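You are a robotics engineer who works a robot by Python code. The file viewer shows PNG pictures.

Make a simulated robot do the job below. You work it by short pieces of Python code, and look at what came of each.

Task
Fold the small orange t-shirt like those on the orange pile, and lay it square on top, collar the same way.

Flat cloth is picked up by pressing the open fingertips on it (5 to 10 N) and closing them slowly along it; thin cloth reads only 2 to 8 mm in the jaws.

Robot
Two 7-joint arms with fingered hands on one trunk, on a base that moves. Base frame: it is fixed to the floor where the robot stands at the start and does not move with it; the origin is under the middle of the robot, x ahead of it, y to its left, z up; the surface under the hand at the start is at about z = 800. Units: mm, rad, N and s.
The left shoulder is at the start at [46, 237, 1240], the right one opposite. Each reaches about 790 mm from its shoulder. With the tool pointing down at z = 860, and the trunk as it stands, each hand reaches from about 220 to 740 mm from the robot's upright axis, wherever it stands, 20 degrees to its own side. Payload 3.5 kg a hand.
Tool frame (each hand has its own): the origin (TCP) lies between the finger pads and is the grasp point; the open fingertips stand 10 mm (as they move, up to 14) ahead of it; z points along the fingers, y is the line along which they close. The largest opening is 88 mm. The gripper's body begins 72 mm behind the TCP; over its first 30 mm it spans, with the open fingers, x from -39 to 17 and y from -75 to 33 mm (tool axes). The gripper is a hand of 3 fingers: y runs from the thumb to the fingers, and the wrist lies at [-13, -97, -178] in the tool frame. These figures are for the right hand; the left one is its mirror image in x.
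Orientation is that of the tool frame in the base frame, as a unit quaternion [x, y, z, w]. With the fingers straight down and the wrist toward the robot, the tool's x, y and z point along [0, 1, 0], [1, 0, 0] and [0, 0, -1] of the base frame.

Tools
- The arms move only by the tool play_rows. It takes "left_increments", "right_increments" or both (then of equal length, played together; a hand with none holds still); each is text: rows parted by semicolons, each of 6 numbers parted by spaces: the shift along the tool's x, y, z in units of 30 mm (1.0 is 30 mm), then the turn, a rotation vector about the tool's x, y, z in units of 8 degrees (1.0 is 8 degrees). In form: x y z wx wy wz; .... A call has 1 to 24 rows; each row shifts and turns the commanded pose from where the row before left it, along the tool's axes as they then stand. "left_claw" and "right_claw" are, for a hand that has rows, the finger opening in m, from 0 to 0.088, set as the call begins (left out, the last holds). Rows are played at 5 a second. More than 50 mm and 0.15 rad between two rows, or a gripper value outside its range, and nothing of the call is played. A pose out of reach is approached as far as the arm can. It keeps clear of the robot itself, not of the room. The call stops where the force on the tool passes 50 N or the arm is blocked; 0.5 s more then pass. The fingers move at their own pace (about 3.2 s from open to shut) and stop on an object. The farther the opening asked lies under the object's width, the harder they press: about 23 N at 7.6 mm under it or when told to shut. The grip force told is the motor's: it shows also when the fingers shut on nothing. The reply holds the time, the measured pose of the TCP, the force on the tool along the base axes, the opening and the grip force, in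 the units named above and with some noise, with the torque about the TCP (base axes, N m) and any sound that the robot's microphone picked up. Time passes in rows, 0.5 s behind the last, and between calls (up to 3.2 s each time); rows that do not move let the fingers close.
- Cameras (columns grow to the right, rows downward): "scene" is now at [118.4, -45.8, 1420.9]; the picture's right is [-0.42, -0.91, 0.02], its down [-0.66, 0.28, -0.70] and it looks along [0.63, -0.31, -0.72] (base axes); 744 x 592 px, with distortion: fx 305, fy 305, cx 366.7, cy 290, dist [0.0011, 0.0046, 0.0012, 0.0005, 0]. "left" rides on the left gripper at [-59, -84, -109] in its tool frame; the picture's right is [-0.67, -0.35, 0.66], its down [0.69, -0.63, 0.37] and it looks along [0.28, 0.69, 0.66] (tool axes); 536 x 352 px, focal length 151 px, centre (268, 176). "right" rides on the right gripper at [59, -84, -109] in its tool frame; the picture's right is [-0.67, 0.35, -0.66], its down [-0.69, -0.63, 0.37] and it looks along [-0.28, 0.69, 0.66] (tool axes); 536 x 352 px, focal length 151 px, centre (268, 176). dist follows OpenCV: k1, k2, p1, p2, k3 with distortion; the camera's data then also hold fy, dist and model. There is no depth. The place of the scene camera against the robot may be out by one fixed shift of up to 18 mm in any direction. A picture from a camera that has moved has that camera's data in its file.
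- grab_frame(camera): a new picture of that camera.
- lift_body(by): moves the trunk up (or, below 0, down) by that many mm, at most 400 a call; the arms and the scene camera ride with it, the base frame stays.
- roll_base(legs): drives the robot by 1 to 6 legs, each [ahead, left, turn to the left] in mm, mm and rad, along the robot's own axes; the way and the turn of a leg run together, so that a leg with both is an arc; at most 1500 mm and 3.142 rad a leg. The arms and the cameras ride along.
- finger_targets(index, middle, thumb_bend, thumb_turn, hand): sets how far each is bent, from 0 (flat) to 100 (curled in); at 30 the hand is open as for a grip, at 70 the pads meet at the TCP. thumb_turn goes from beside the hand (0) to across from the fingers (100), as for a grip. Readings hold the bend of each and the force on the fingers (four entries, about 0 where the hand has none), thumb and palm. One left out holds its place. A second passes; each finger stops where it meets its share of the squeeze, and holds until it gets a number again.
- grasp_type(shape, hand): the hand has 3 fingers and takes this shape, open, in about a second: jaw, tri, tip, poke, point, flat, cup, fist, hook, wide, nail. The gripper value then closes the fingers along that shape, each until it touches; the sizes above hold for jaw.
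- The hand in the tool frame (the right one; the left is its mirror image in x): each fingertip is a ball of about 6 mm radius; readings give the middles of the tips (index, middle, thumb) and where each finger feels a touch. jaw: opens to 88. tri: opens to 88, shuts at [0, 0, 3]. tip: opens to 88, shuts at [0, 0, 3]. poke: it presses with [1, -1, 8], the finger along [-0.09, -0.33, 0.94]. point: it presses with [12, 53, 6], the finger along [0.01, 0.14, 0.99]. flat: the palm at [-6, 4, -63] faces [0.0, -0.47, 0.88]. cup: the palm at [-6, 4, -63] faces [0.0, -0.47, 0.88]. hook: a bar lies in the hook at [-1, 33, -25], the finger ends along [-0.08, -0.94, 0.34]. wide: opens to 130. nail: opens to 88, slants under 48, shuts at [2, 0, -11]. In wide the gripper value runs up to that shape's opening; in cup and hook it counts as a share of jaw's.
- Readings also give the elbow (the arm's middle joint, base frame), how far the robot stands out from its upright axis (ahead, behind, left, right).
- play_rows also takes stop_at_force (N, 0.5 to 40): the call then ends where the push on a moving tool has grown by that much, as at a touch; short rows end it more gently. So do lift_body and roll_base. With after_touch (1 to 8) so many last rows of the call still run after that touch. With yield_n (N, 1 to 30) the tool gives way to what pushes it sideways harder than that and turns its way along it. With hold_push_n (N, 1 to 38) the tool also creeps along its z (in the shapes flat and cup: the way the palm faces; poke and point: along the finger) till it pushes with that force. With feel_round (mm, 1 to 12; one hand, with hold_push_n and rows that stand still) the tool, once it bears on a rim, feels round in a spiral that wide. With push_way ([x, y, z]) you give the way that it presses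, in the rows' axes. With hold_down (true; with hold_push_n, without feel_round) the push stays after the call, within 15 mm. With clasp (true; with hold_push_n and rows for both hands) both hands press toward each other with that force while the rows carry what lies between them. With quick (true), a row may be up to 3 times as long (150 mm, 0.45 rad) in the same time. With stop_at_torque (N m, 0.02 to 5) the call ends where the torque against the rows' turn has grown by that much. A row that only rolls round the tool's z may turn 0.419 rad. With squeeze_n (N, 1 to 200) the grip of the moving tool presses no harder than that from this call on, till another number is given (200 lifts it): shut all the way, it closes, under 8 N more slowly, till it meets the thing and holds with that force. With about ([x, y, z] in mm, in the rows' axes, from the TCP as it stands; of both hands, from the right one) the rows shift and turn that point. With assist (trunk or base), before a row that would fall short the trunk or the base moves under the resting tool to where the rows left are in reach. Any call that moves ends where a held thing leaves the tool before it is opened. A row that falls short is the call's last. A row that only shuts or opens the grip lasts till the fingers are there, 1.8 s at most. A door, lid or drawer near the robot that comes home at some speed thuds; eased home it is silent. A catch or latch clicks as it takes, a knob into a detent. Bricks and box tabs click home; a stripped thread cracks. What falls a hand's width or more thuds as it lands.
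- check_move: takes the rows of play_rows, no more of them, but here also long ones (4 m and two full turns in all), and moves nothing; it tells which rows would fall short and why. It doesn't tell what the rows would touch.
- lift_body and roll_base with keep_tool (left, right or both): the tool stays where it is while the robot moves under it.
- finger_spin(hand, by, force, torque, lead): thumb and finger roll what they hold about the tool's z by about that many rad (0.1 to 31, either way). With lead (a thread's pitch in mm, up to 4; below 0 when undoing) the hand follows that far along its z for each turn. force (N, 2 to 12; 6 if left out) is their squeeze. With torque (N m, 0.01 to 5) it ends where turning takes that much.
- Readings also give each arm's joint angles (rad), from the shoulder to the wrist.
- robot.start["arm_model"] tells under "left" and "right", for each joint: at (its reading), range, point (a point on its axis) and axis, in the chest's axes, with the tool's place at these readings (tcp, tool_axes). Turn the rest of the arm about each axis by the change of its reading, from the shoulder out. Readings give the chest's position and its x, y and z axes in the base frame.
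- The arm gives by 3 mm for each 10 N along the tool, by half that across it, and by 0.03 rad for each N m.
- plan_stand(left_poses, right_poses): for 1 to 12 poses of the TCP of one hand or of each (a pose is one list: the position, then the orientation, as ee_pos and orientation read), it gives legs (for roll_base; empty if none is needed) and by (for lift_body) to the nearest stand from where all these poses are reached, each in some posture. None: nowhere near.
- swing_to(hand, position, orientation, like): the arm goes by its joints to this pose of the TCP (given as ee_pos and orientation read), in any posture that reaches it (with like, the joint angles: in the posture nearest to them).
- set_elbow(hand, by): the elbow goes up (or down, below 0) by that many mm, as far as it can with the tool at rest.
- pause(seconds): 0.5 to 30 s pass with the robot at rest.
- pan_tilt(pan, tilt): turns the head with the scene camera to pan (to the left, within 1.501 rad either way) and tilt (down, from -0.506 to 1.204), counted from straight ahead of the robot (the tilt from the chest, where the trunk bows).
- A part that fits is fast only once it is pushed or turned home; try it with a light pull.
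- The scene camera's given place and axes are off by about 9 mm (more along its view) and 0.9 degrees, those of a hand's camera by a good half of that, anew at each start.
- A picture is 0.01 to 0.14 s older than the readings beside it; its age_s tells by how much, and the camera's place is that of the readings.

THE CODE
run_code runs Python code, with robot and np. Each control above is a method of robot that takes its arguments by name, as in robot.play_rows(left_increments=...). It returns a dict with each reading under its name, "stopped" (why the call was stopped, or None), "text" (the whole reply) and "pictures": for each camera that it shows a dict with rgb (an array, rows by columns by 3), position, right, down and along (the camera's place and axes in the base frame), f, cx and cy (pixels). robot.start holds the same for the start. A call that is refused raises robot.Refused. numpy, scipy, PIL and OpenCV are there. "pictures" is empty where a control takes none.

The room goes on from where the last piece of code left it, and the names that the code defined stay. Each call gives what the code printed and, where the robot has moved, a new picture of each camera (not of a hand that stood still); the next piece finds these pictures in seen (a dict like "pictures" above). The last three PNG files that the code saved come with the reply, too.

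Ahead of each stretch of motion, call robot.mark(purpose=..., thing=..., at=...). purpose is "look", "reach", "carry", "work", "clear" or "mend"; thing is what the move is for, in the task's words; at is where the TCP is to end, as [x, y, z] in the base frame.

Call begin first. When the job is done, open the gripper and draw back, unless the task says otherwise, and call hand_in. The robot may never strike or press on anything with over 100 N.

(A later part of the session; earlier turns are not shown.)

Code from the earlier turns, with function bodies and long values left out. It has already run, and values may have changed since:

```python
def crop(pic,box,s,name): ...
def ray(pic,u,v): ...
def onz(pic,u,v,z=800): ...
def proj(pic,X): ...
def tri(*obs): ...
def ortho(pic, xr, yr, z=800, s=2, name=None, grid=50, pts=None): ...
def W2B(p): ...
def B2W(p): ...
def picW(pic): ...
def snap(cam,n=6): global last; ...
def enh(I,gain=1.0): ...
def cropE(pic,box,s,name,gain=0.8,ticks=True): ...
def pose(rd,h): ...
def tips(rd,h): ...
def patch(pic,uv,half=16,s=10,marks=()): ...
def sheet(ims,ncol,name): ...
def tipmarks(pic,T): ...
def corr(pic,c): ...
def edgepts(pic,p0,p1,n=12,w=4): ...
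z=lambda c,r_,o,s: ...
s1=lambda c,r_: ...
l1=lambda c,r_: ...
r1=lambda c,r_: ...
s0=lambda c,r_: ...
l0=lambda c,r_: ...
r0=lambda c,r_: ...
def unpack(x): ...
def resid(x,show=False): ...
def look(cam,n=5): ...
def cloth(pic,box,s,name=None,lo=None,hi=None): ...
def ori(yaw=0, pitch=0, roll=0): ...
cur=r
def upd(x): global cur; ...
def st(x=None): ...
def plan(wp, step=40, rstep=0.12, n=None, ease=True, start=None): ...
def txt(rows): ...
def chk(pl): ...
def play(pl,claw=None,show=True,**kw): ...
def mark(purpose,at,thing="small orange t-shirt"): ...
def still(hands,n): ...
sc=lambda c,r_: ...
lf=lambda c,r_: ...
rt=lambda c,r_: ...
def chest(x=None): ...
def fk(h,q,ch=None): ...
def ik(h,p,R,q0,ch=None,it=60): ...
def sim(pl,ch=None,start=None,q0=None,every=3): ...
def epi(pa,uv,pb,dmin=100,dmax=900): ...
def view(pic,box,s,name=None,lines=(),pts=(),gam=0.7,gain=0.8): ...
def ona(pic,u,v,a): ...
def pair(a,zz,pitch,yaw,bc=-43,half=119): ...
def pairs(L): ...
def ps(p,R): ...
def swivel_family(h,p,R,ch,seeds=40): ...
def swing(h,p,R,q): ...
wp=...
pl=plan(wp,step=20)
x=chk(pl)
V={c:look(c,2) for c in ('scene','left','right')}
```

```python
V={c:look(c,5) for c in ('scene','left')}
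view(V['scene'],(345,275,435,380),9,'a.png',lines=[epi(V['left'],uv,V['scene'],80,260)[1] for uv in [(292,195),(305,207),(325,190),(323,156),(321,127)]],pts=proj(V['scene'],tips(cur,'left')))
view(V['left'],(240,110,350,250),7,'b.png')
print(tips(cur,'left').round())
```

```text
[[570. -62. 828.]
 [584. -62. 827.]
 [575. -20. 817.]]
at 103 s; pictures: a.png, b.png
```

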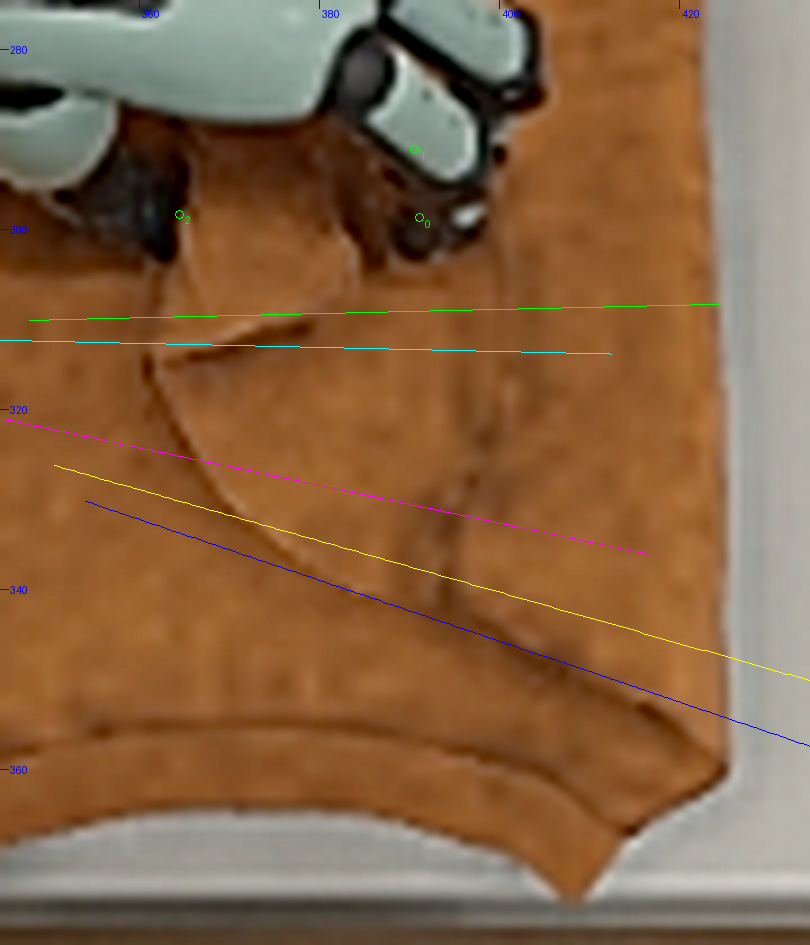

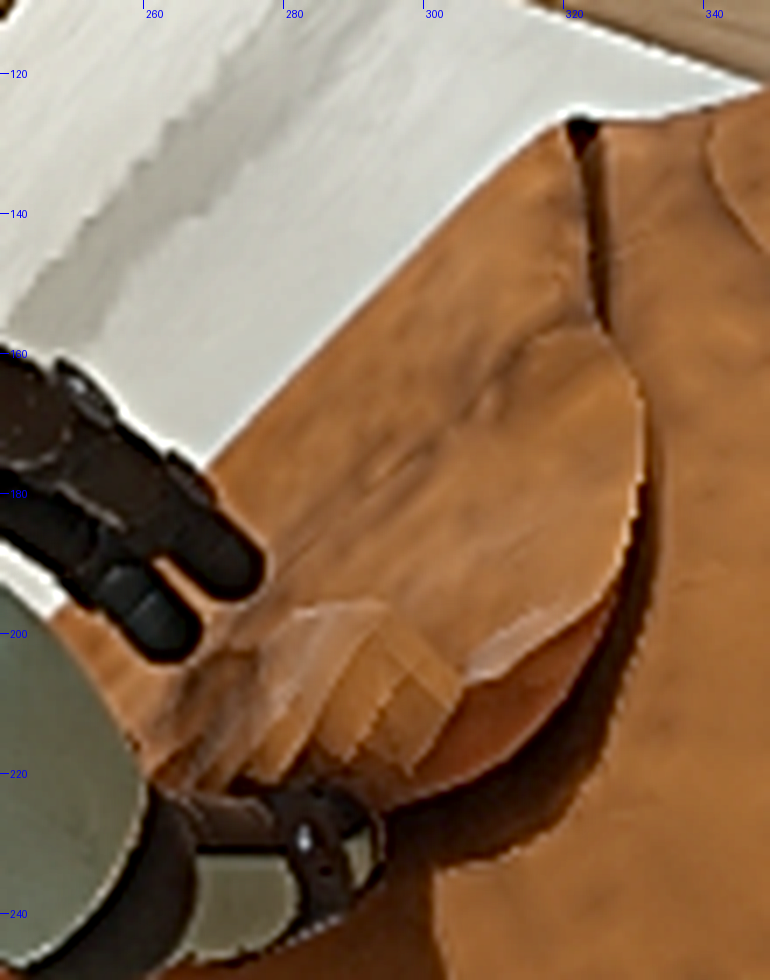

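```python
pl1=plan({'left':[([572,-28,825],ori(-90,4)),([574,28,824],ori(-90,2))],'right':[([866,-76,835],None),([850,-80,880],ori(70,-10,-20))]},step=14)
x=chk(pl1)
if 'every row is in reach' in x['text']:
    mark('work',[574,28,824]); play(pl1,show=False)
    pl=plan({'left':[([600,70,885],ori(-88,0,3)),([720,115,900],ori(-83,0,10)),([850,112,865],ori(-78,0,16))],'right':[([800,-100,915],ori(60,-5,-12)),([700,-90,925],ori(45,0,-5)),([630,-10,915],ori(35,0,0))]},step=40)
    x=chk(pl); sim(pl,every=4)
    V={c:look(c,3) for c in ('scene',)}
    enh(ortho(V['scene'],(430,960),(-240,200),808,2,None,50),.6).save('a.png')
```

```text
7 rows: every row is in reach
left fingertips at the last pose, as now bent (base frame): [[562.0, -94.0, 822.0], [575.0, -96.0, 822.0], [574.0, -52.0, 821.0]]
right fingertips at the last pose, as now bent (base frame): [[829.0, -211.0, 872.0], [841.0, -217.0, 876.0], [812.0, -249.0, 882.0]]
10 rows: every row is in reach
left fingertips at the last pose, as now bent (base frame): [[854.0, -62.0, 860.0], [868.0, -62.0, 864.0], [857.0, -19.0, 863.0]]
right fingertips at the last pose, as now bent (base frame): [[635.0, -108.0, 912.0], [641.0, -121.0, 911.0], [598.0, -131.0, 914.0]]
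left 0 [576.  39. 842.] q [ 1.2   1.12 -1.24  2.21  1.69 -0.9  -0.05] margin 0.30 elb [ 501.  411. 1066.] wr [ 586.  141. 1018.] 
left 4 [679. 108. 898.] q [ 1.29  1.26 -1.14  1.99  1.99 -0.98 -0.34] margin 0.52 elb [ 485.  430. 1109.] wr [ 658.  203. 1076.] 
left 8 [831. 113. 873.] q [ 1.34  0.94 -1.12  1.37  1.99 -1.   -0.61] margin 0.87 elb [ 542.  362. 1073.] wr [ 778.  201. 1048.] 
left 9 [850. 112. 865.] q [ 1.34  0.89 -1.12  1.27  1.99 -1.   -0.67] margin 0.87 elb [ 550.  348. 1066.] wr [ 794.  199. 1040.] 
right 0 [840. -87. 891.] q [ 1.34  0.55 -0.87  1.3   1.48 -1.41 -0.01] margin 0.95 elb [ 575. -340. 1034.] wr [ 773. -136. 1076.] 
right 4 [729. -95. 924.] q [ 1.24  0.78 -0.85  1.9   1.47 -1.54  0.79] margin 0.61 elb [ 548. -414. 1034.] wr [ 661. -159. 1104.] 
right 8 [638. -26. 918.] q [ 1.3   0.65 -1.    2.15  1.37 -1.79  1.53] margin 0.37 elb [ 564. -372. 1028.] wr [ 566.  -92. 1096.] 
right 9 [630. -10. 915.] q [ 1.32  0.6  -1.03  2.14  1.36 -1.82  1.62] margin 0.38 elb [ 569. -355. 1027.] wr [ 558.  -76. 1093.]
at 105 s; pictures: scene, right, left, a.png
```

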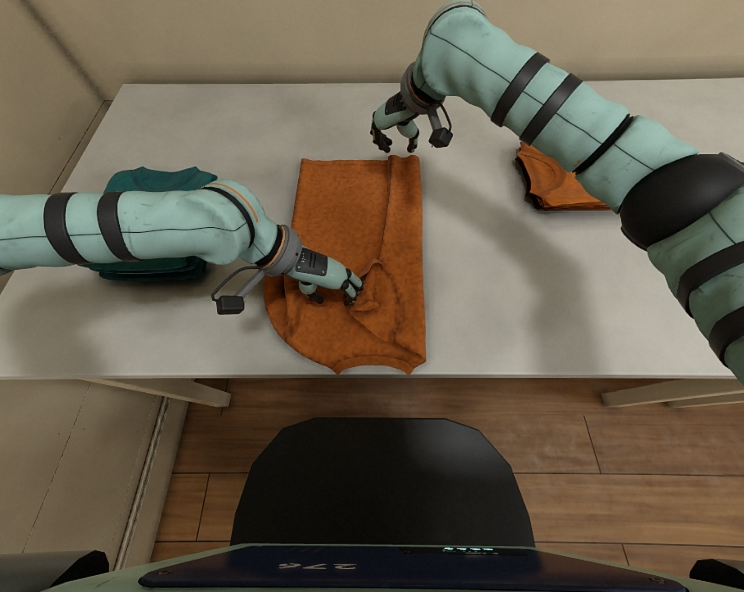

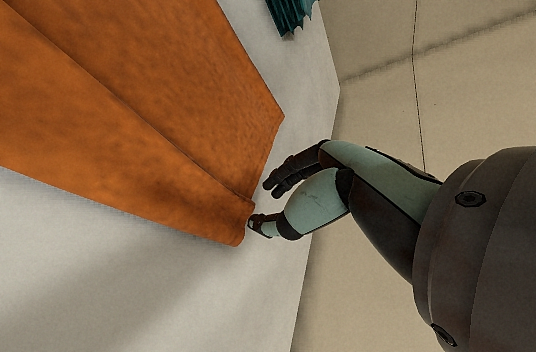

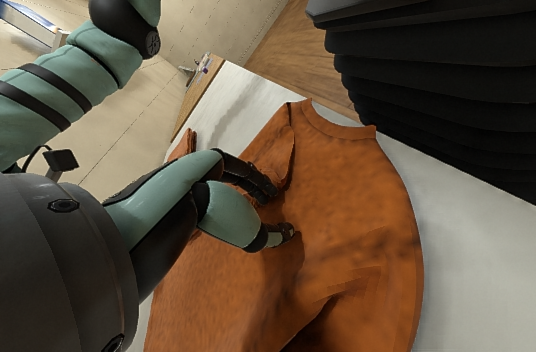

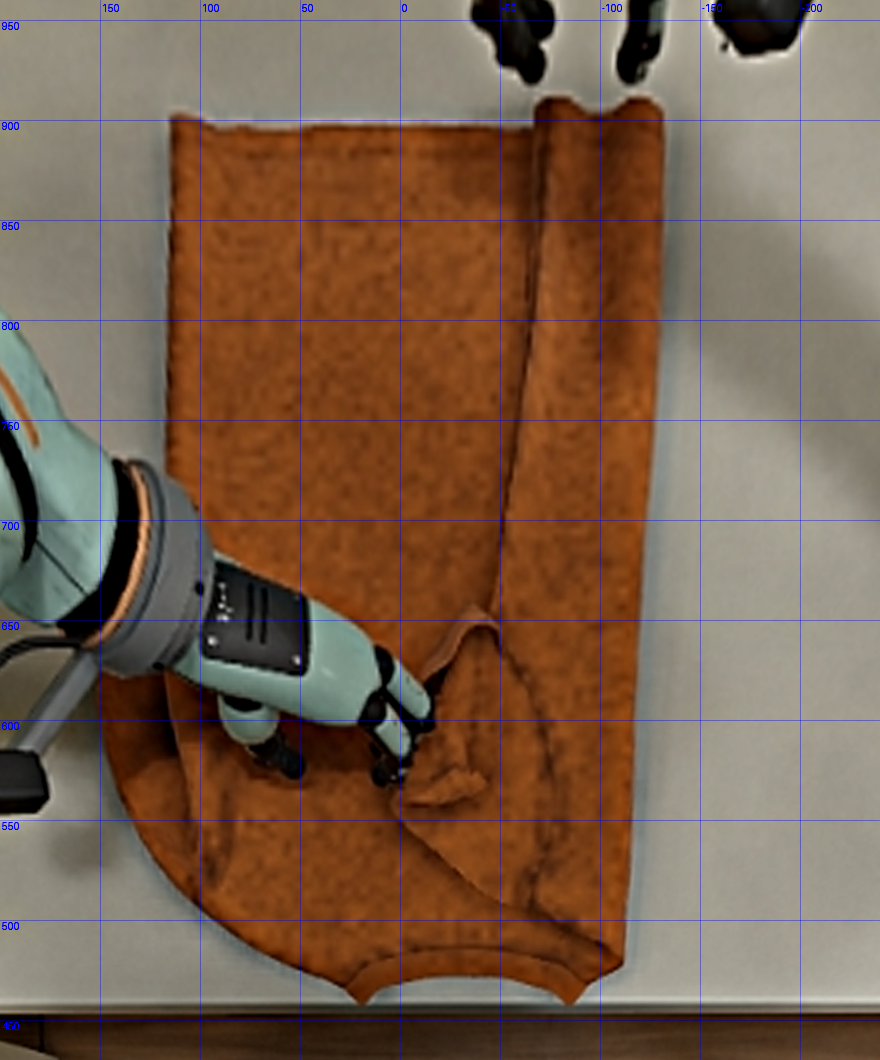

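```python
pl=plan({'left':[([590,62,870],ori(-88,0,3)),([720,115,900],ori(-83,0,10)),([850,112,865],ori(-78,0,16))],'right':[([800,-110,915],ori(60,-5,-12)),([700,-130,925],ori(52,0,-5)),([620,-110,915],ori(48,0,0))]},step=40)
x=chk(pl)
if 'every row is in reach' in x['text']:
    mark('reach',[864,108,813]); play(pl)
    V={c:look(c,4) for c in ('scene','left','right')}
    view(V['scene'],(240,230,450,390),5,'a.png')
    view(V['right'],(60,20,330,260),4,'b.png')
    enh(ortho(V['scene'],(430,960),(-240,200),808,2,None,50),.6).save('c.png')
```

```text
11 rows: every row is in reach
left fingertips at the last pose, as now bent (base frame): [[854.0, -62.0, 860.0], [867.0, -62.0, 864.0], [857.0, -19.0, 863.0]]
right fingertips at the last pose, as now bent (base frame): [[604.0, -201.0, 912.0], [613.0, -213.0, 912.0], [573.0, -232.0, 914.0]]
t 107.6 stopped None
  left [850.6 111.3 865. ] y [ 0.21 -0.98 -0.  ] z [ 0.27  0.06 -0.96] F [ 1.2 -0.5 -0.5] open 29.9 grip 0.1 ff [0.0, 0.0, 0.0, 0.1, 0.1, 0.0] q [1.33, 0.88, -1.08, 1.27, 1.98, -1.03, -0.66] elb [ 546.  347. 1064.]
  right [ 619.4 -110.9  915.8] y [ 0.67  0.74 -0.  ] z [-0.  0. -1.] F [1.1 0.8 0. ] open 29.9 grip 0.1 ff [0.1, 0.1, 0.0, 0.0, 0.0, 0.1] q [1.11, 0.96, -0.84, 2.32, 1.47, -1.54, 1.11] elb [ 510. -467. 1032.]
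   ["left joints allow a turn about the tool's z of: [0.873, -3.142]", "right joints allow a turn about the tool's z of: [1.222, -2.094]"]
at 108 s; pictures: scene, right, left, a.png, b.png, c.png
```

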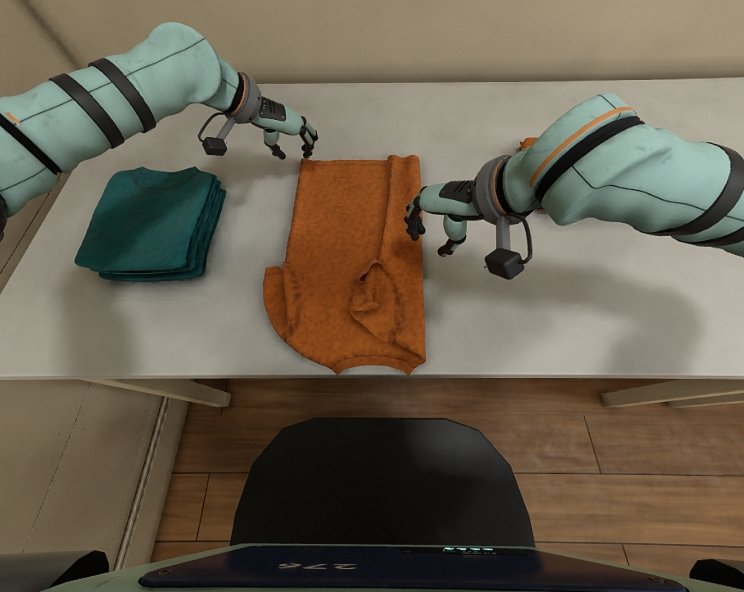

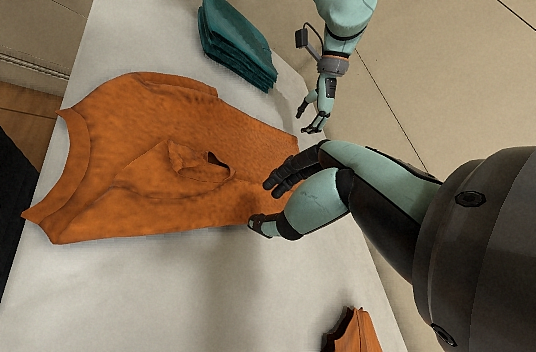

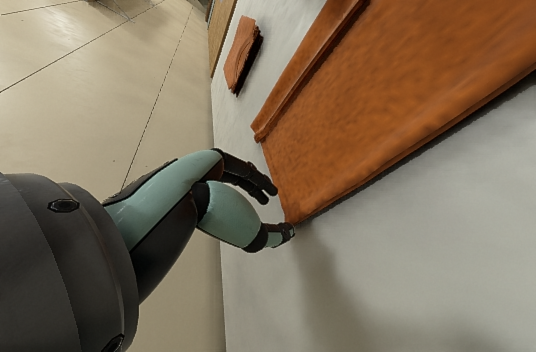

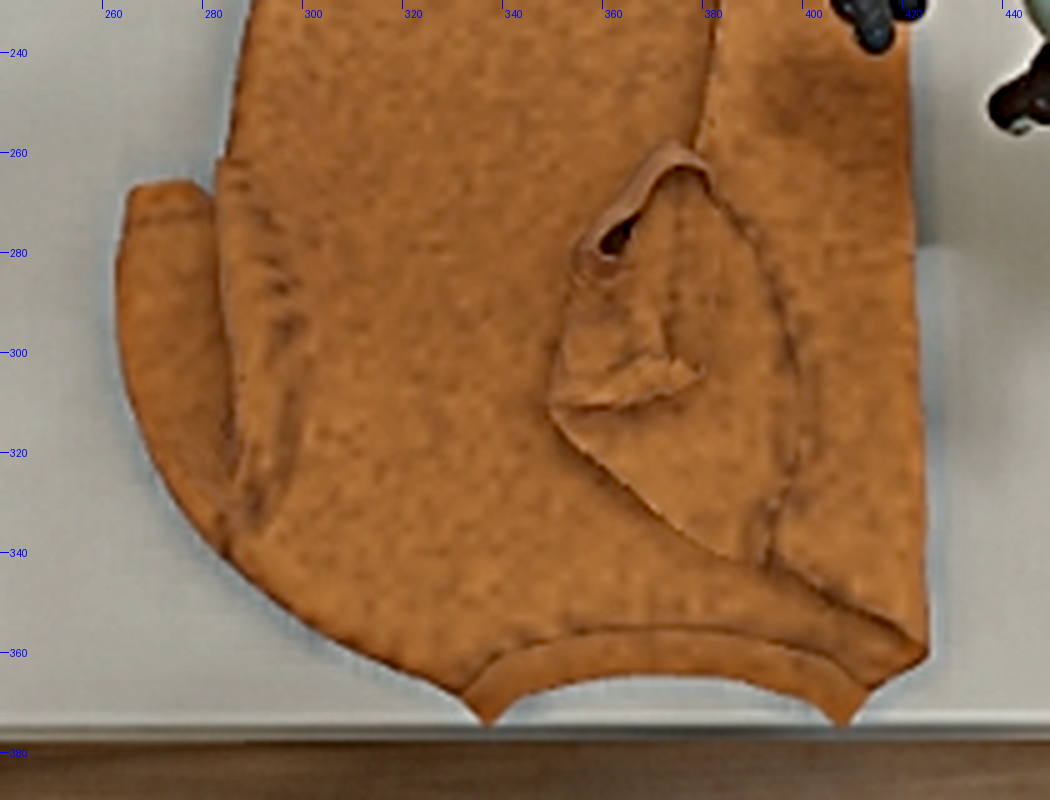

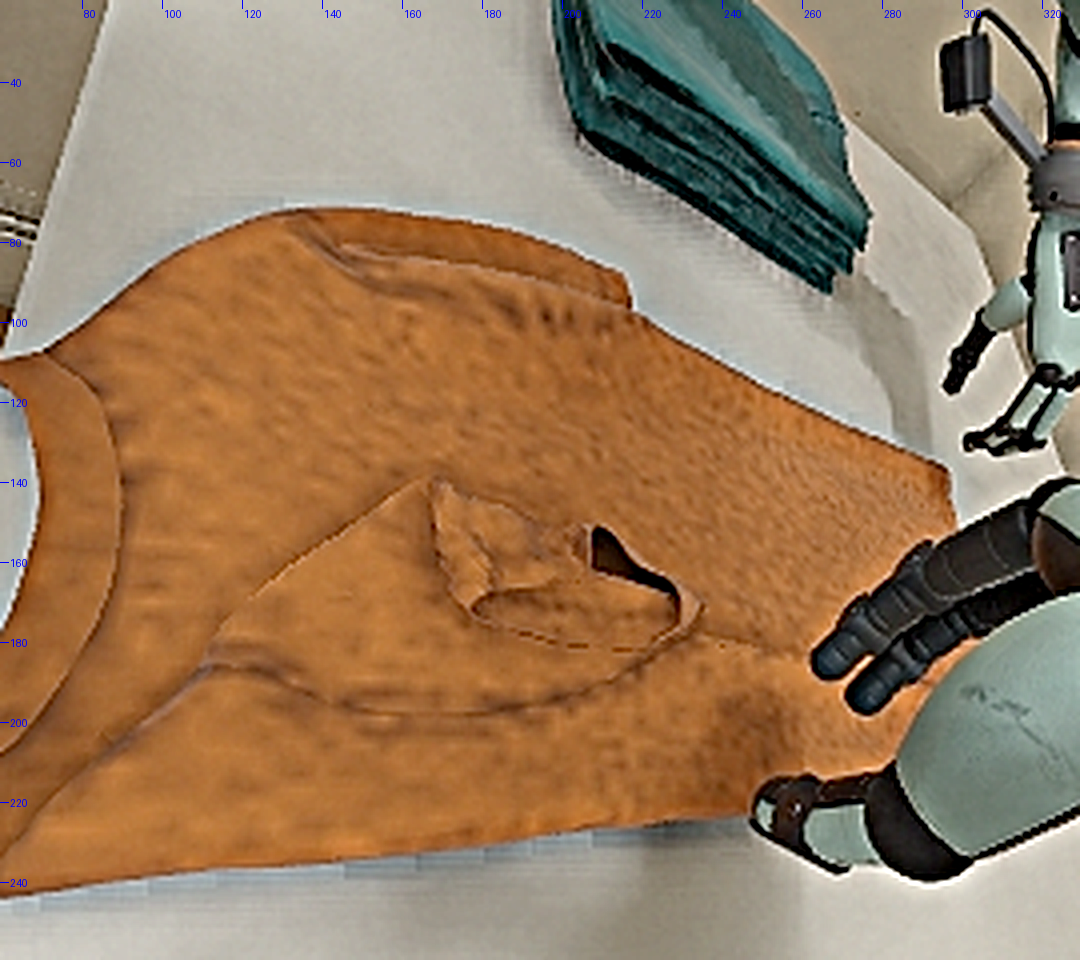

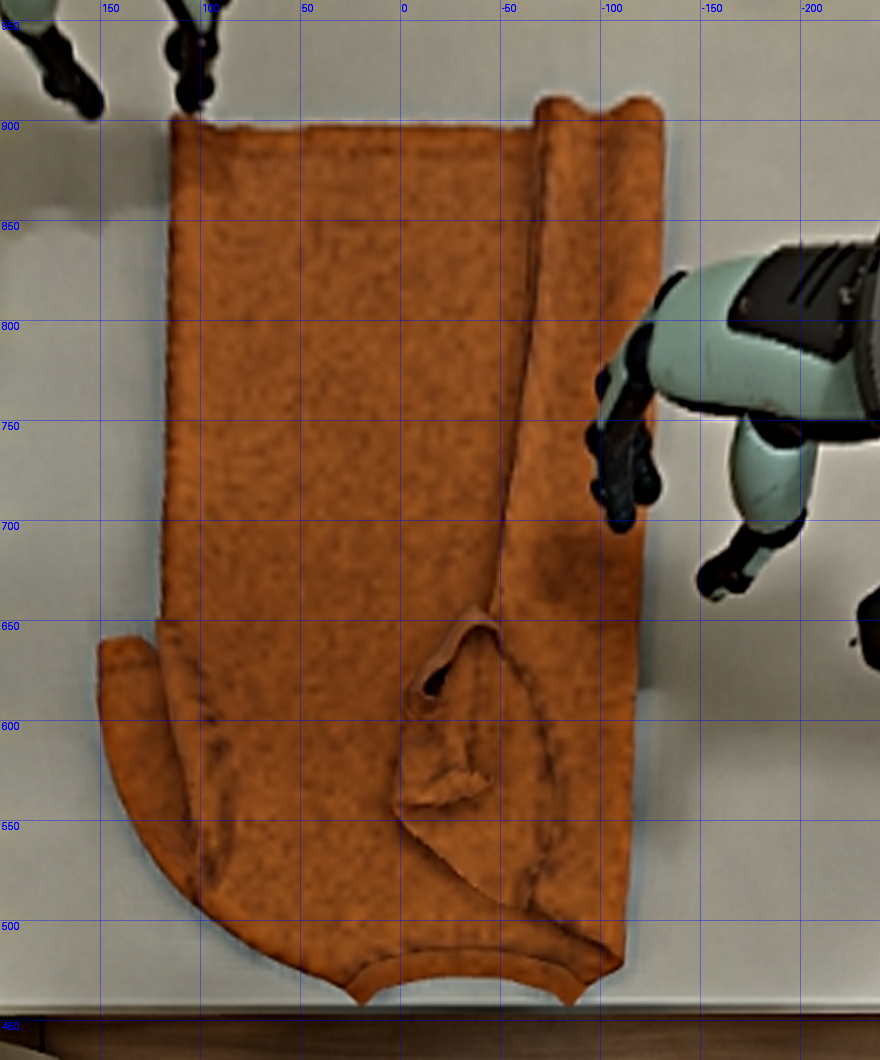

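```python
print('tip',tri((V['scene'],379.5,304),(V['right'],177,172)))
print('foldcorner',tri((V['scene'],350,311),(V['right'],166,139)))
print('low',tri((V['scene'],375,259),(V['right'],234,171)))
print('hole',tri((V['scene'],361,279),(V['right'],208,156)))
print('ridge',tri((V['scene'],372,301),(V['right'],181,165)))
print('seam',tri((V['scene'],393,342),(V['right'],111,186)))
print('shoulder corner',tri((V['scene'],424.5,361),(V['right'],53,243)))
print('L sleeve tip',tri((V['scene'],265.5,267),(V['right'],215,88)))
print('L armpit',tri((V['scene'],283,262),(V['right'],218,97)))
view(V['scene'],(340,250,410,330),11,'a.png',gain=1.5); view(V['right'],(150,125,250,205),11,'b.png',gain=1.5)
```

```text
tip (array([567.2, -44.1, 815.8]), [1.0, 1.0])
foldcorner (array([554.7,   2.5, 816.3]), [0.6, 0.6])
low (array([645.2, -38. , 826.1]), [1.3, 1.3])
hole (array([608.7, -14.7, 820.5]), [0.2, 0.2])
ridge (array([572.7, -32.4, 814.2]), [0.6, 0.6])
seam (array([508.4, -63.2, 806.4]), [2.1, 2.1])
shoulder corner (array([ 480.1, -111.4,  797.8]), [0.9, 0.9])
L sleeve tip (array([635.6, 148.5, 814.8]), [0.2, 0.2])
L armpit (array([636.9, 116.1, 824.5]), [2.1, 2.1])
at 108 s; pictures: a.png, b.png
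```

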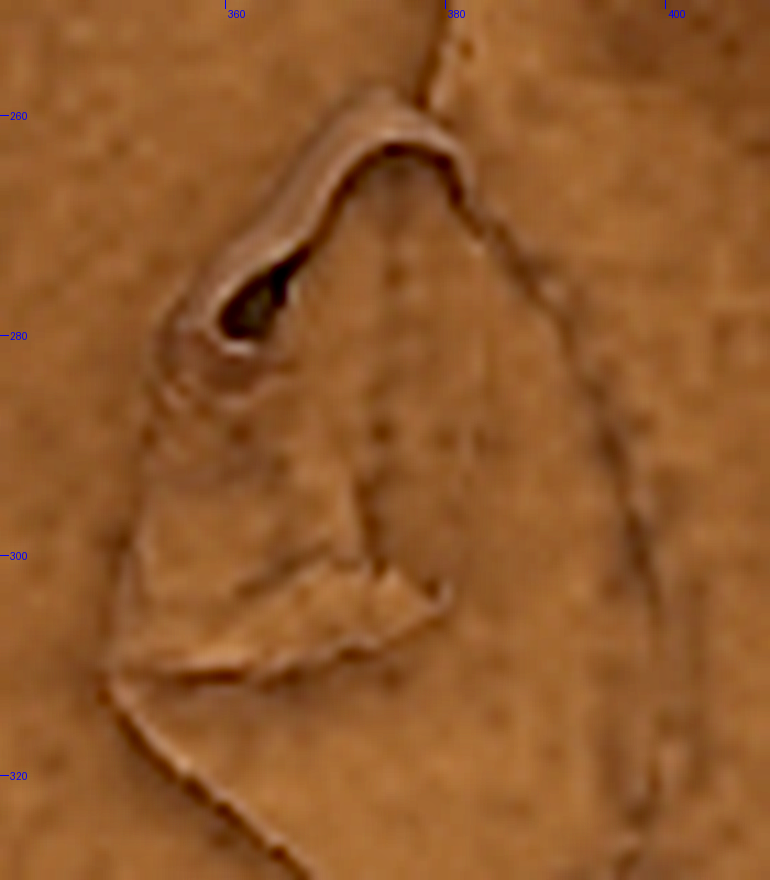

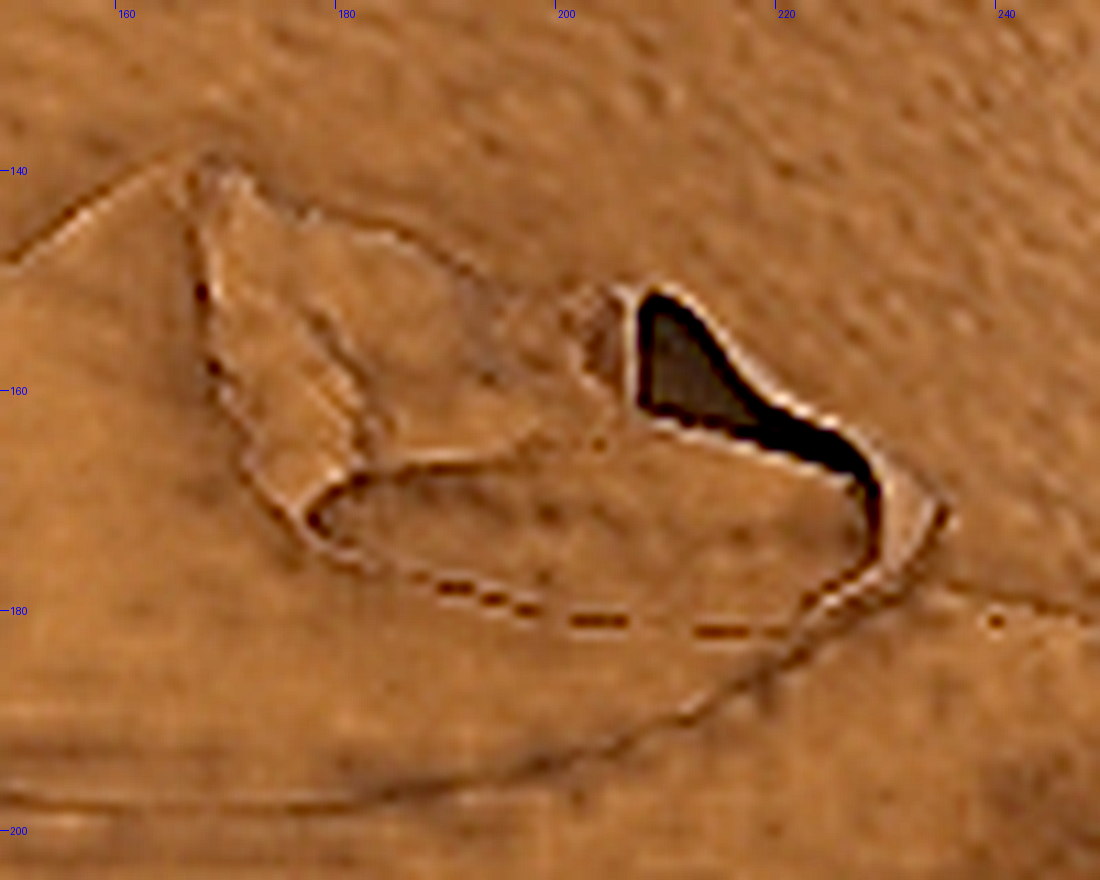

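```python
pl=plan({'right':[([572,-42,860],ori(20)),([569,-34,823],ori(15))]},step=25); x=chk(pl)
if 'every row is in reach' in x['text']:
    mark('mend',[569,-34,823],thing="sleeve of the small orange t-shirt"); play(pl,claw={'right':26})
    V={c:look(c,2) for c in ('right',)}
    a=view(V['right'],(190,130,330,270),5,gam=.7)
    play(still(['right'],1),claw={'right':0},show=False)
    play(plan({'right':[([571,-24,845],None)]},step=12))
    V={c:look(c,2) for c in ('right','scene')}
    sheet([a,view(V['right'],(190,130,330,270),5,gam=.7)],2,'a.png')
```

```text
7 rows: every row is in reach
right fingertips at the last pose, as now bent (base frame): [[575.0, -127.0, 819.0], [576.0, -141.0, 819.0], [533.0, -135.0, 821.0]]
t 109.4 stopped None
  left [850.7 110.9 864.3] y [ 0.21 -0.98 -0.  ] z [ 0.27  0.06 -0.96] F [-1.2 -2.5  0.9] open 29.9 grip 0.1 ff [0.1, 0.1, 0.0, 0.1, 0.0, 0.0] q [1.33, 0.88, -1.08, 1.27, 1.98, -1.02, -0.65] elb [ 546.  346. 1064.]
  right [568.8 -33.1 822.6] y [ 0.97  0.26 -0.  ] z [-0. -0. -1.] F [ 0.7 -0.2  0.4] open 25.5 grip 0.1 ff [0.0, 0.0, 0.0, 0.0, 0.1, 0.0] q [1.16, 0.51, -1.3, 2.26, 1.18, -2.18, 2.29] elb [ 544. -347.  969.]
   ["right joints allow a turn about the tool's z of: [0.349, -5.76]"]
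t 112.4 stopped None
  left [850.7 111.  864.2] y [ 0.21 -0.98 -0.  ] z [ 0.27  0.06 -0.96] F [-1.2 -2.5  0.9] open 29.9 grip 0.0 ff [0.2, 0.0, 0.1, 0.1, 0.1, 0.1] q [1.33, 0.88, -1.08, 1.27, 1.98, -1.02, -0.65] elb [ 546.  346. 1064.]
  right [571.6 -24.2 845.3] y [ 0.97  0.26 -0.  ] z [-0. -0. -1.] F [ 1.8 -0.1  1.6] open 0.0 grip 22.5 ff [0.0, 0.1, 0.0, 0.0, 0.0, 0.0] q [1.22, 0.49, -1.26, 2.27, 1.29, -2.25, 2.34] elb [ 554. -335.  982.]
   ["right joints allow a turn about the tool's z of: [0.349, -5.76]"]
at 113 s; pictures: scene, right, a.png
```

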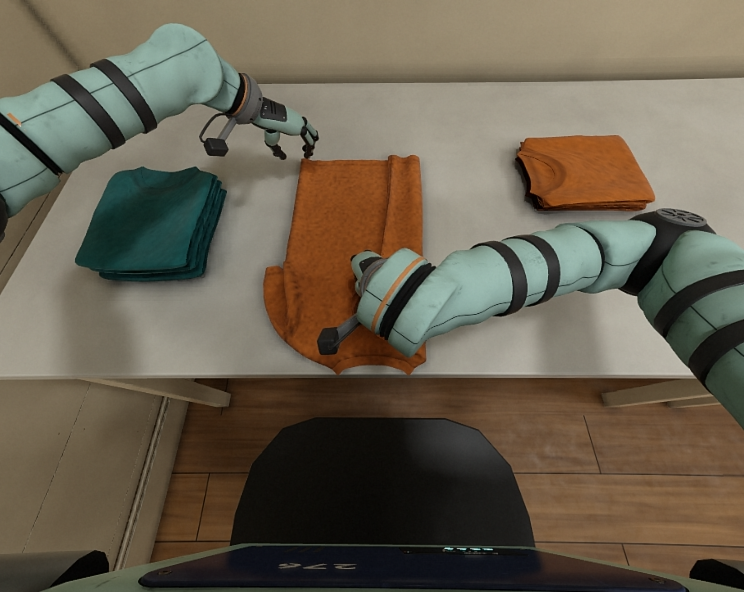

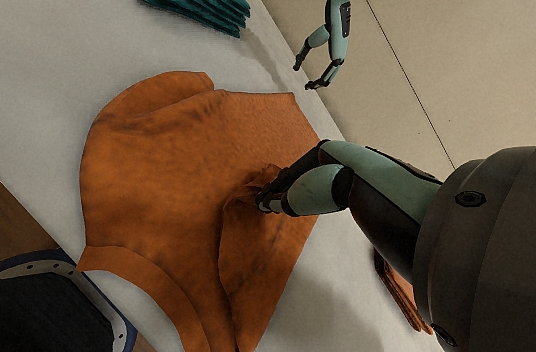

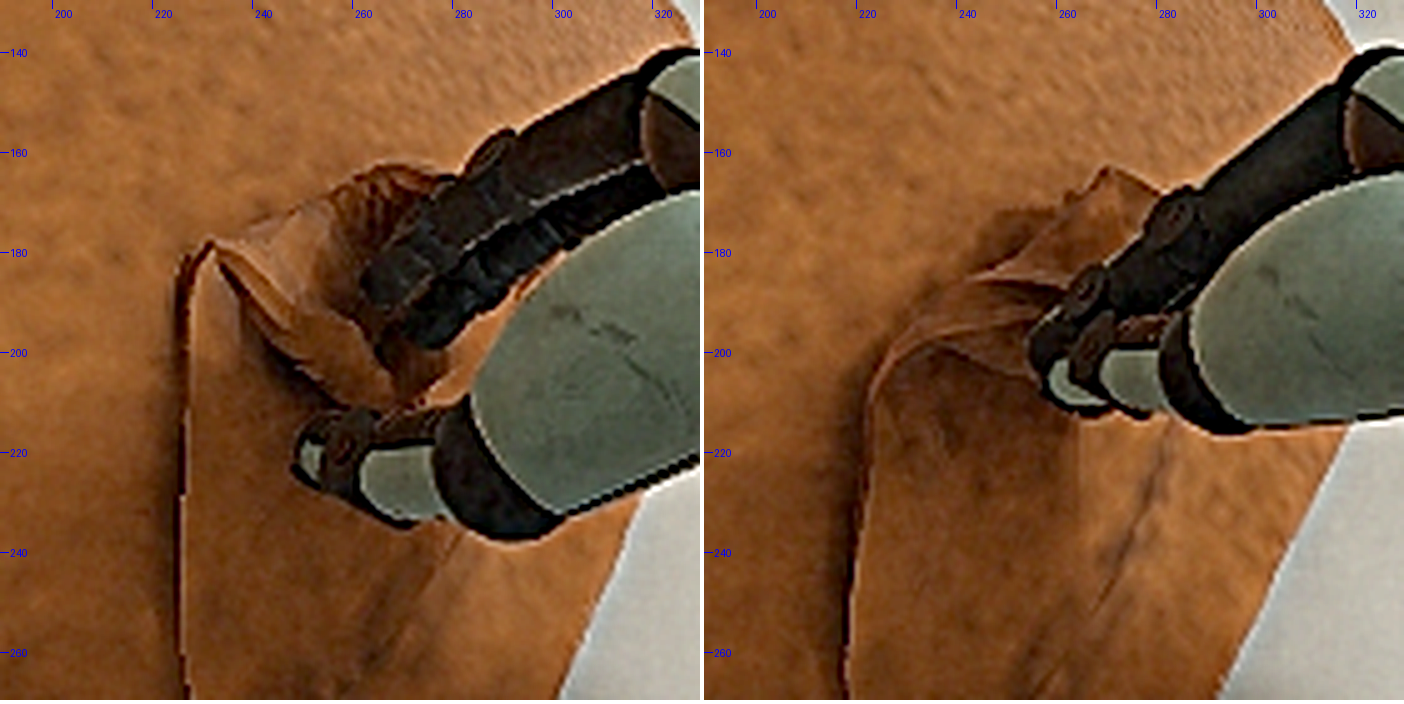

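```python
pl=plan({'right':[([573,0,850],ori(20,0,-8)),([576,26,828],ori(25,0,-20))]},step=14); x=chk(pl)
if 'every row is in reach' in x['text']:
    play(pl,show=False)
    V={c:look(c,2) for c in ('right',)}
    a=view(V['right'],(170,130,330,290),4,gam=.7)
    play(still(['right'],1),claw={'right':30})
    V={c:look(c,2) for c in ('right','scene')}
    sheet([a,view(V['right'],(170,130,330,290),4,gam=.7)],2,'a.png')
```

```text
6 rows: every row is in reach
right fingertips at the last pose, as now bent (base frame): [[570.0, -72.0, 824.0], [576.0, -84.0, 827.0], [570.0, -78.0, 825.0]]
t 116.0 stopped None
  left [850.8 111.2 864.2] y [ 0.21 -0.98 -0.  ] z [ 0.27  0.06 -0.96] F [-0.8 -2.3  1. ] open 29.9 grip 0.0 ff [0.0, 0.1, 0.1, 0.1, 0.1, 0.0] q [1.33, 0.88, -1.08, 1.27, 1.98, -1.02, -0.65] elb [ 546.  346. 1064.]
  right [576.4  26.4 827.5] y [0.91 0.42 0.  ] z [ 0.14 -0.31 -0.94] F [ 1.2 -0.7 -0.1] open 30.3 grip 0.1 ff [0.0, 0.0, 0.0, 0.0, 0.0, 0.0] q [1.38, 0.21, -1.42, 1.98, 1.41, -2.43, 2.28] elb [ 566. -239. 1001.]
   ["right joints allow a turn about the tool's z of: [0.349, -2.967]"]
at 116 s; pictures: scene, right, a.png
```

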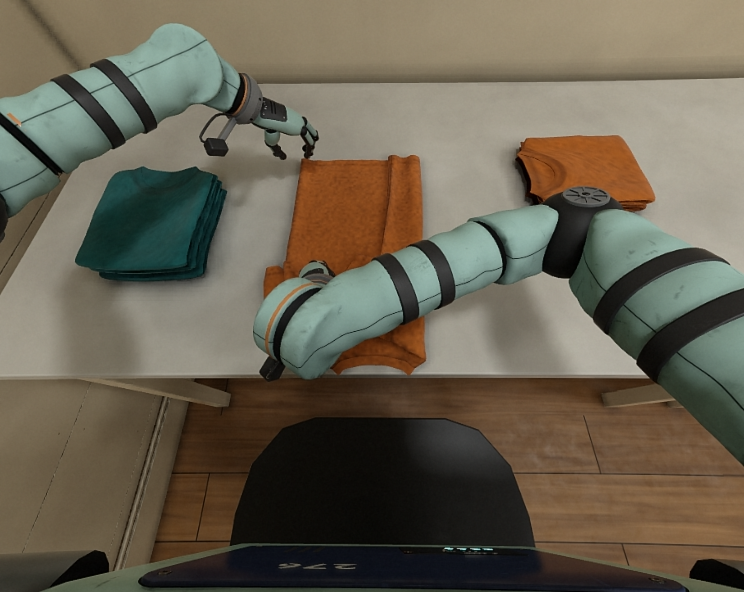

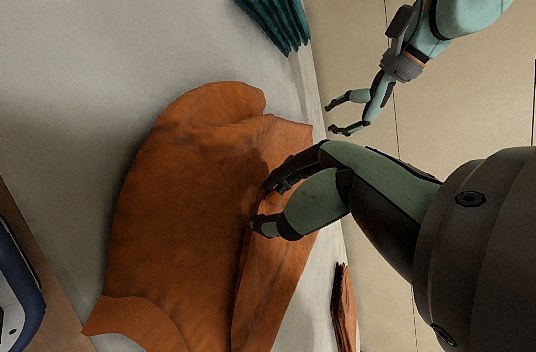

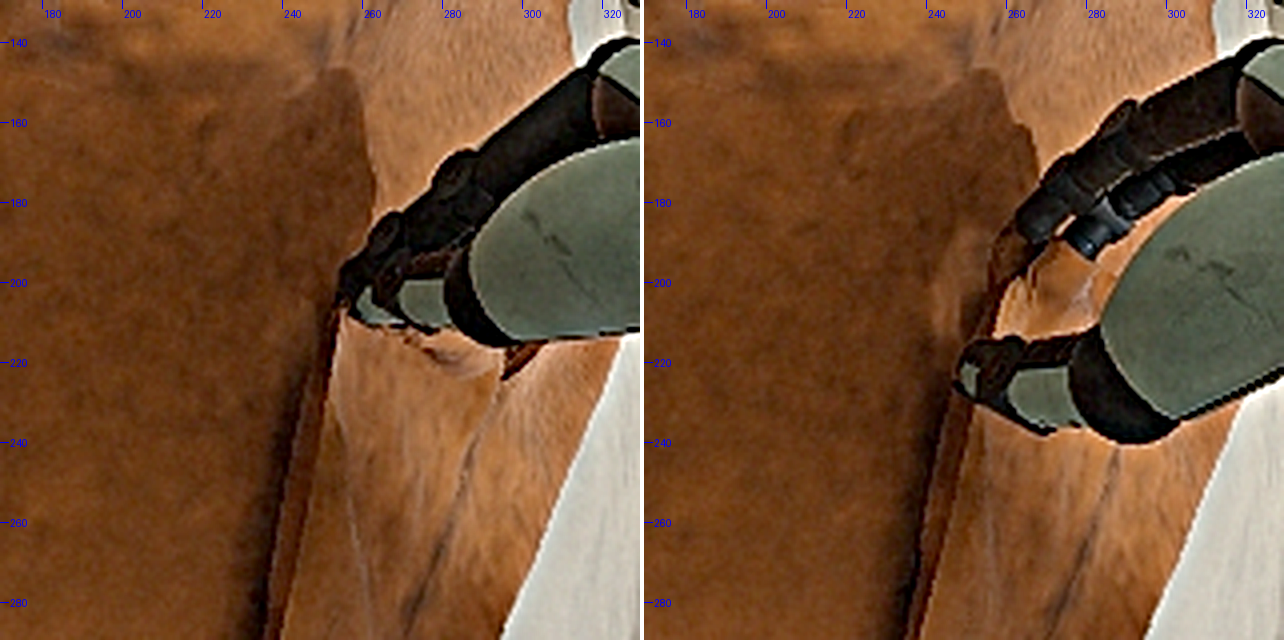

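```python
GR=[626,139,824]; GL=[864,107,821]
pre={'right':[([585,45,865],ori(30,0,-12)),([620,128,865],ori(42)),([626,139,840],ori(42))],'left':[([854,110,858],ori(-78,0,16)),([858,108,848],ori(-78,0,16)),([860,107,838],ori(-78,0,16))]}
fold={'right':[(GR,ori(42)),([600,172,865],ori(75)),([588,135,910],ori(88)),([586,59,922],ori(88,5)),([586,-20,880],ori(85,12)),([586,-66,832],ori(82,15))],
      'left':[(GL,ori(-78,0,16)),([867,92,828],ori(-78,0,17)),([867,80,842],ori(-78,0,18)),([867,47,852],ori(-78,-6,22)),([868,15,840],ori(-78,-14,26)),([868,-2,826],ori(-78,-20,28))]}
pl=plan({h:pre[h]+fold[h] for h in pre},step=30); x=chk(pl); sim(pl,every=4)
if 'every row is in reach' in x['text']:
    mark('reach',[626,139,815]); play(plan(pre,step=28),claw={'right':28,'left':32})
    V={c:look(c,3) for c in ('right','left','scene')}
    enh(ortho(V['right'],(520,720),(20,220),814,4,None,20,pts=tips(cur,'right')),.6).save('a.png')
    enh(ortho(V['left'],(740,940),(0,200),806,4,None,20,pts=tips(cur,'left')),.6).save('b.png')
```

```text
22 rows: every row is in reach
left fingertips at the last pose, as now bent (base frame): [[852.0, -174.0, 815.0], [864.0, -175.0, 821.0], [855.0, -134.0, 832.0]]
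right fingertips at the last pose, as now bent (base frame): [[567.0, -147.0, 835.0], [580.0, -151.0, 835.0], [558.0, -189.0, 824.0]]
right 0 [579.  31. 845.] q [ 1.38  0.24 -1.36  2.01  1.39 -2.36  2.19] margin 0.50 elb [ 571. -246. 1005.] wr [ 474.   24. 1019.] 
right 4 [620. 127. 865.] q [ 1.34  0.17 -1.14  1.71  1.13 -1.68  1.46] margin 0.57 elb [ 564. -230.  995.] wr [ 556.   54. 1043.] 
right 8 [617. 155. 836.] q [ 1.34  0.14 -1.18  1.57  1.13 -1.37  1.04] margin 0.54 elb [ 561. -220.  991.] wr [ 577.   66. 1014.] 
right 12 [590. 148. 901.] q [ 1.45  0.21 -1.09  1.63  1.54 -1.34  0.53] margin 0.62 elb [ 578. -232. 1030.] wr [ 593.   50. 1079.] 
right 16 [586.  36. 917.] q [ 1.25  0.58 -0.96  2.02  1.61 -1.29  0.4 ] margin 0.49 elb [ 561. -358. 1009.] wr [ 593.  -82. 1082.] 
right 20 [586. -57. 844.] q [ 0.82  0.83 -0.85  2.16  1.51 -1.04  0.04] margin 0.36 elb [ 470. -457.  951.] wr [ 581. -195.  992.] 
right 21 [586. -66. 832.] q [ 0.77  0.85 -0.84  2.15  1.5  -1.   -0.02] margin 0.36 elb [ 457. -464.  946.] wr [ 579. -206.  979.] 
left 0 [852. 111. 862.] q [ 1.33  0.86 -1.08  1.25  1.97 -1.02 -0.67] margin 0.89 elb [ 551.  345. 1060.] wr [ 796.  198. 1037.] 
left 4 [858. 108. 848.] q [ 1.31  0.83 -1.08  1.2   1.97 -1.01 -0.71] margin 0.90 elb [ 553.  336. 1052.] wr [ 802.  195. 1023.] 
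left 8 [866. 102. 823.] q [ 1.29  0.76 -1.08  1.11  1.95 -0.97 -0.78] margin 0.91 elb [ 557.  321. 1037.] wr [809. 189. 997.] 
left 12 [867.  84. 838.] q [ 1.33  0.75 -1.1   1.15  1.9  -0.95 -0.7 ] margin 0.96 elb [ 561.  317. 1046.] wr [ 806.  170. 1012.] 
left 16 [867.  38. 851.] q [ 1.46  0.67 -1.24  1.18  1.68 -0.97 -0.45] margin 1.07 elb [ 579.  282. 1068.] wr [ 795.   96. 1031.] 
left 20 [868.   1. 829.] q [ 1.53  0.49 -1.36  1.06  1.55 -1.05 -0.33] margin 0.89 elb [ 591.  225. 1069.] wr [ 790.   25. 1015.] 
left 21 [868.  -2. 826.] q [ 1.54  0.47 -1.37  1.04  1.54 -1.06 -0.32] margin 0.87 elb [ 591.  217. 1069.] wr [ 790.   17. 1012.] 
t 117.8 stopped None
  left [859.8 107.3 837.9] y [ 0.2  -0.98 -0.  ] z [ 0.27  0.06 -0.96] F [ 0.5 -0.5  0.1] open 32.0 grip 0.2 ff [0.1, 0.0, 0.0, 0.1, 0.1, 0.0] q [1.31, 0.82, -1.1, 1.19, 1.97, -0.97, -0.74] elb [ 551.  334. 1051.]
  right [625.6 139.3 840.3] y [ 0.74  0.67 -0.  ] z [-0.  0. -1.] F [0.5 0.3 0.5] open 28.6 grip 0.1 ff [0.1, 0.0, 0.0, 0.0, 0.0, 0.0] q [1.33, 0.13, -1.18, 1.63, 1.07, -1.59, 1.42] elb [ 557. -222.  988.]
   ["left joints allow a turn about the tool's z of: [0.698, -0.349]", "right joints allow a turn about the tool's z of: [1.047, -1.92]"]
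at 118 s; pictures: scene, right, left, a.png, b.png
```

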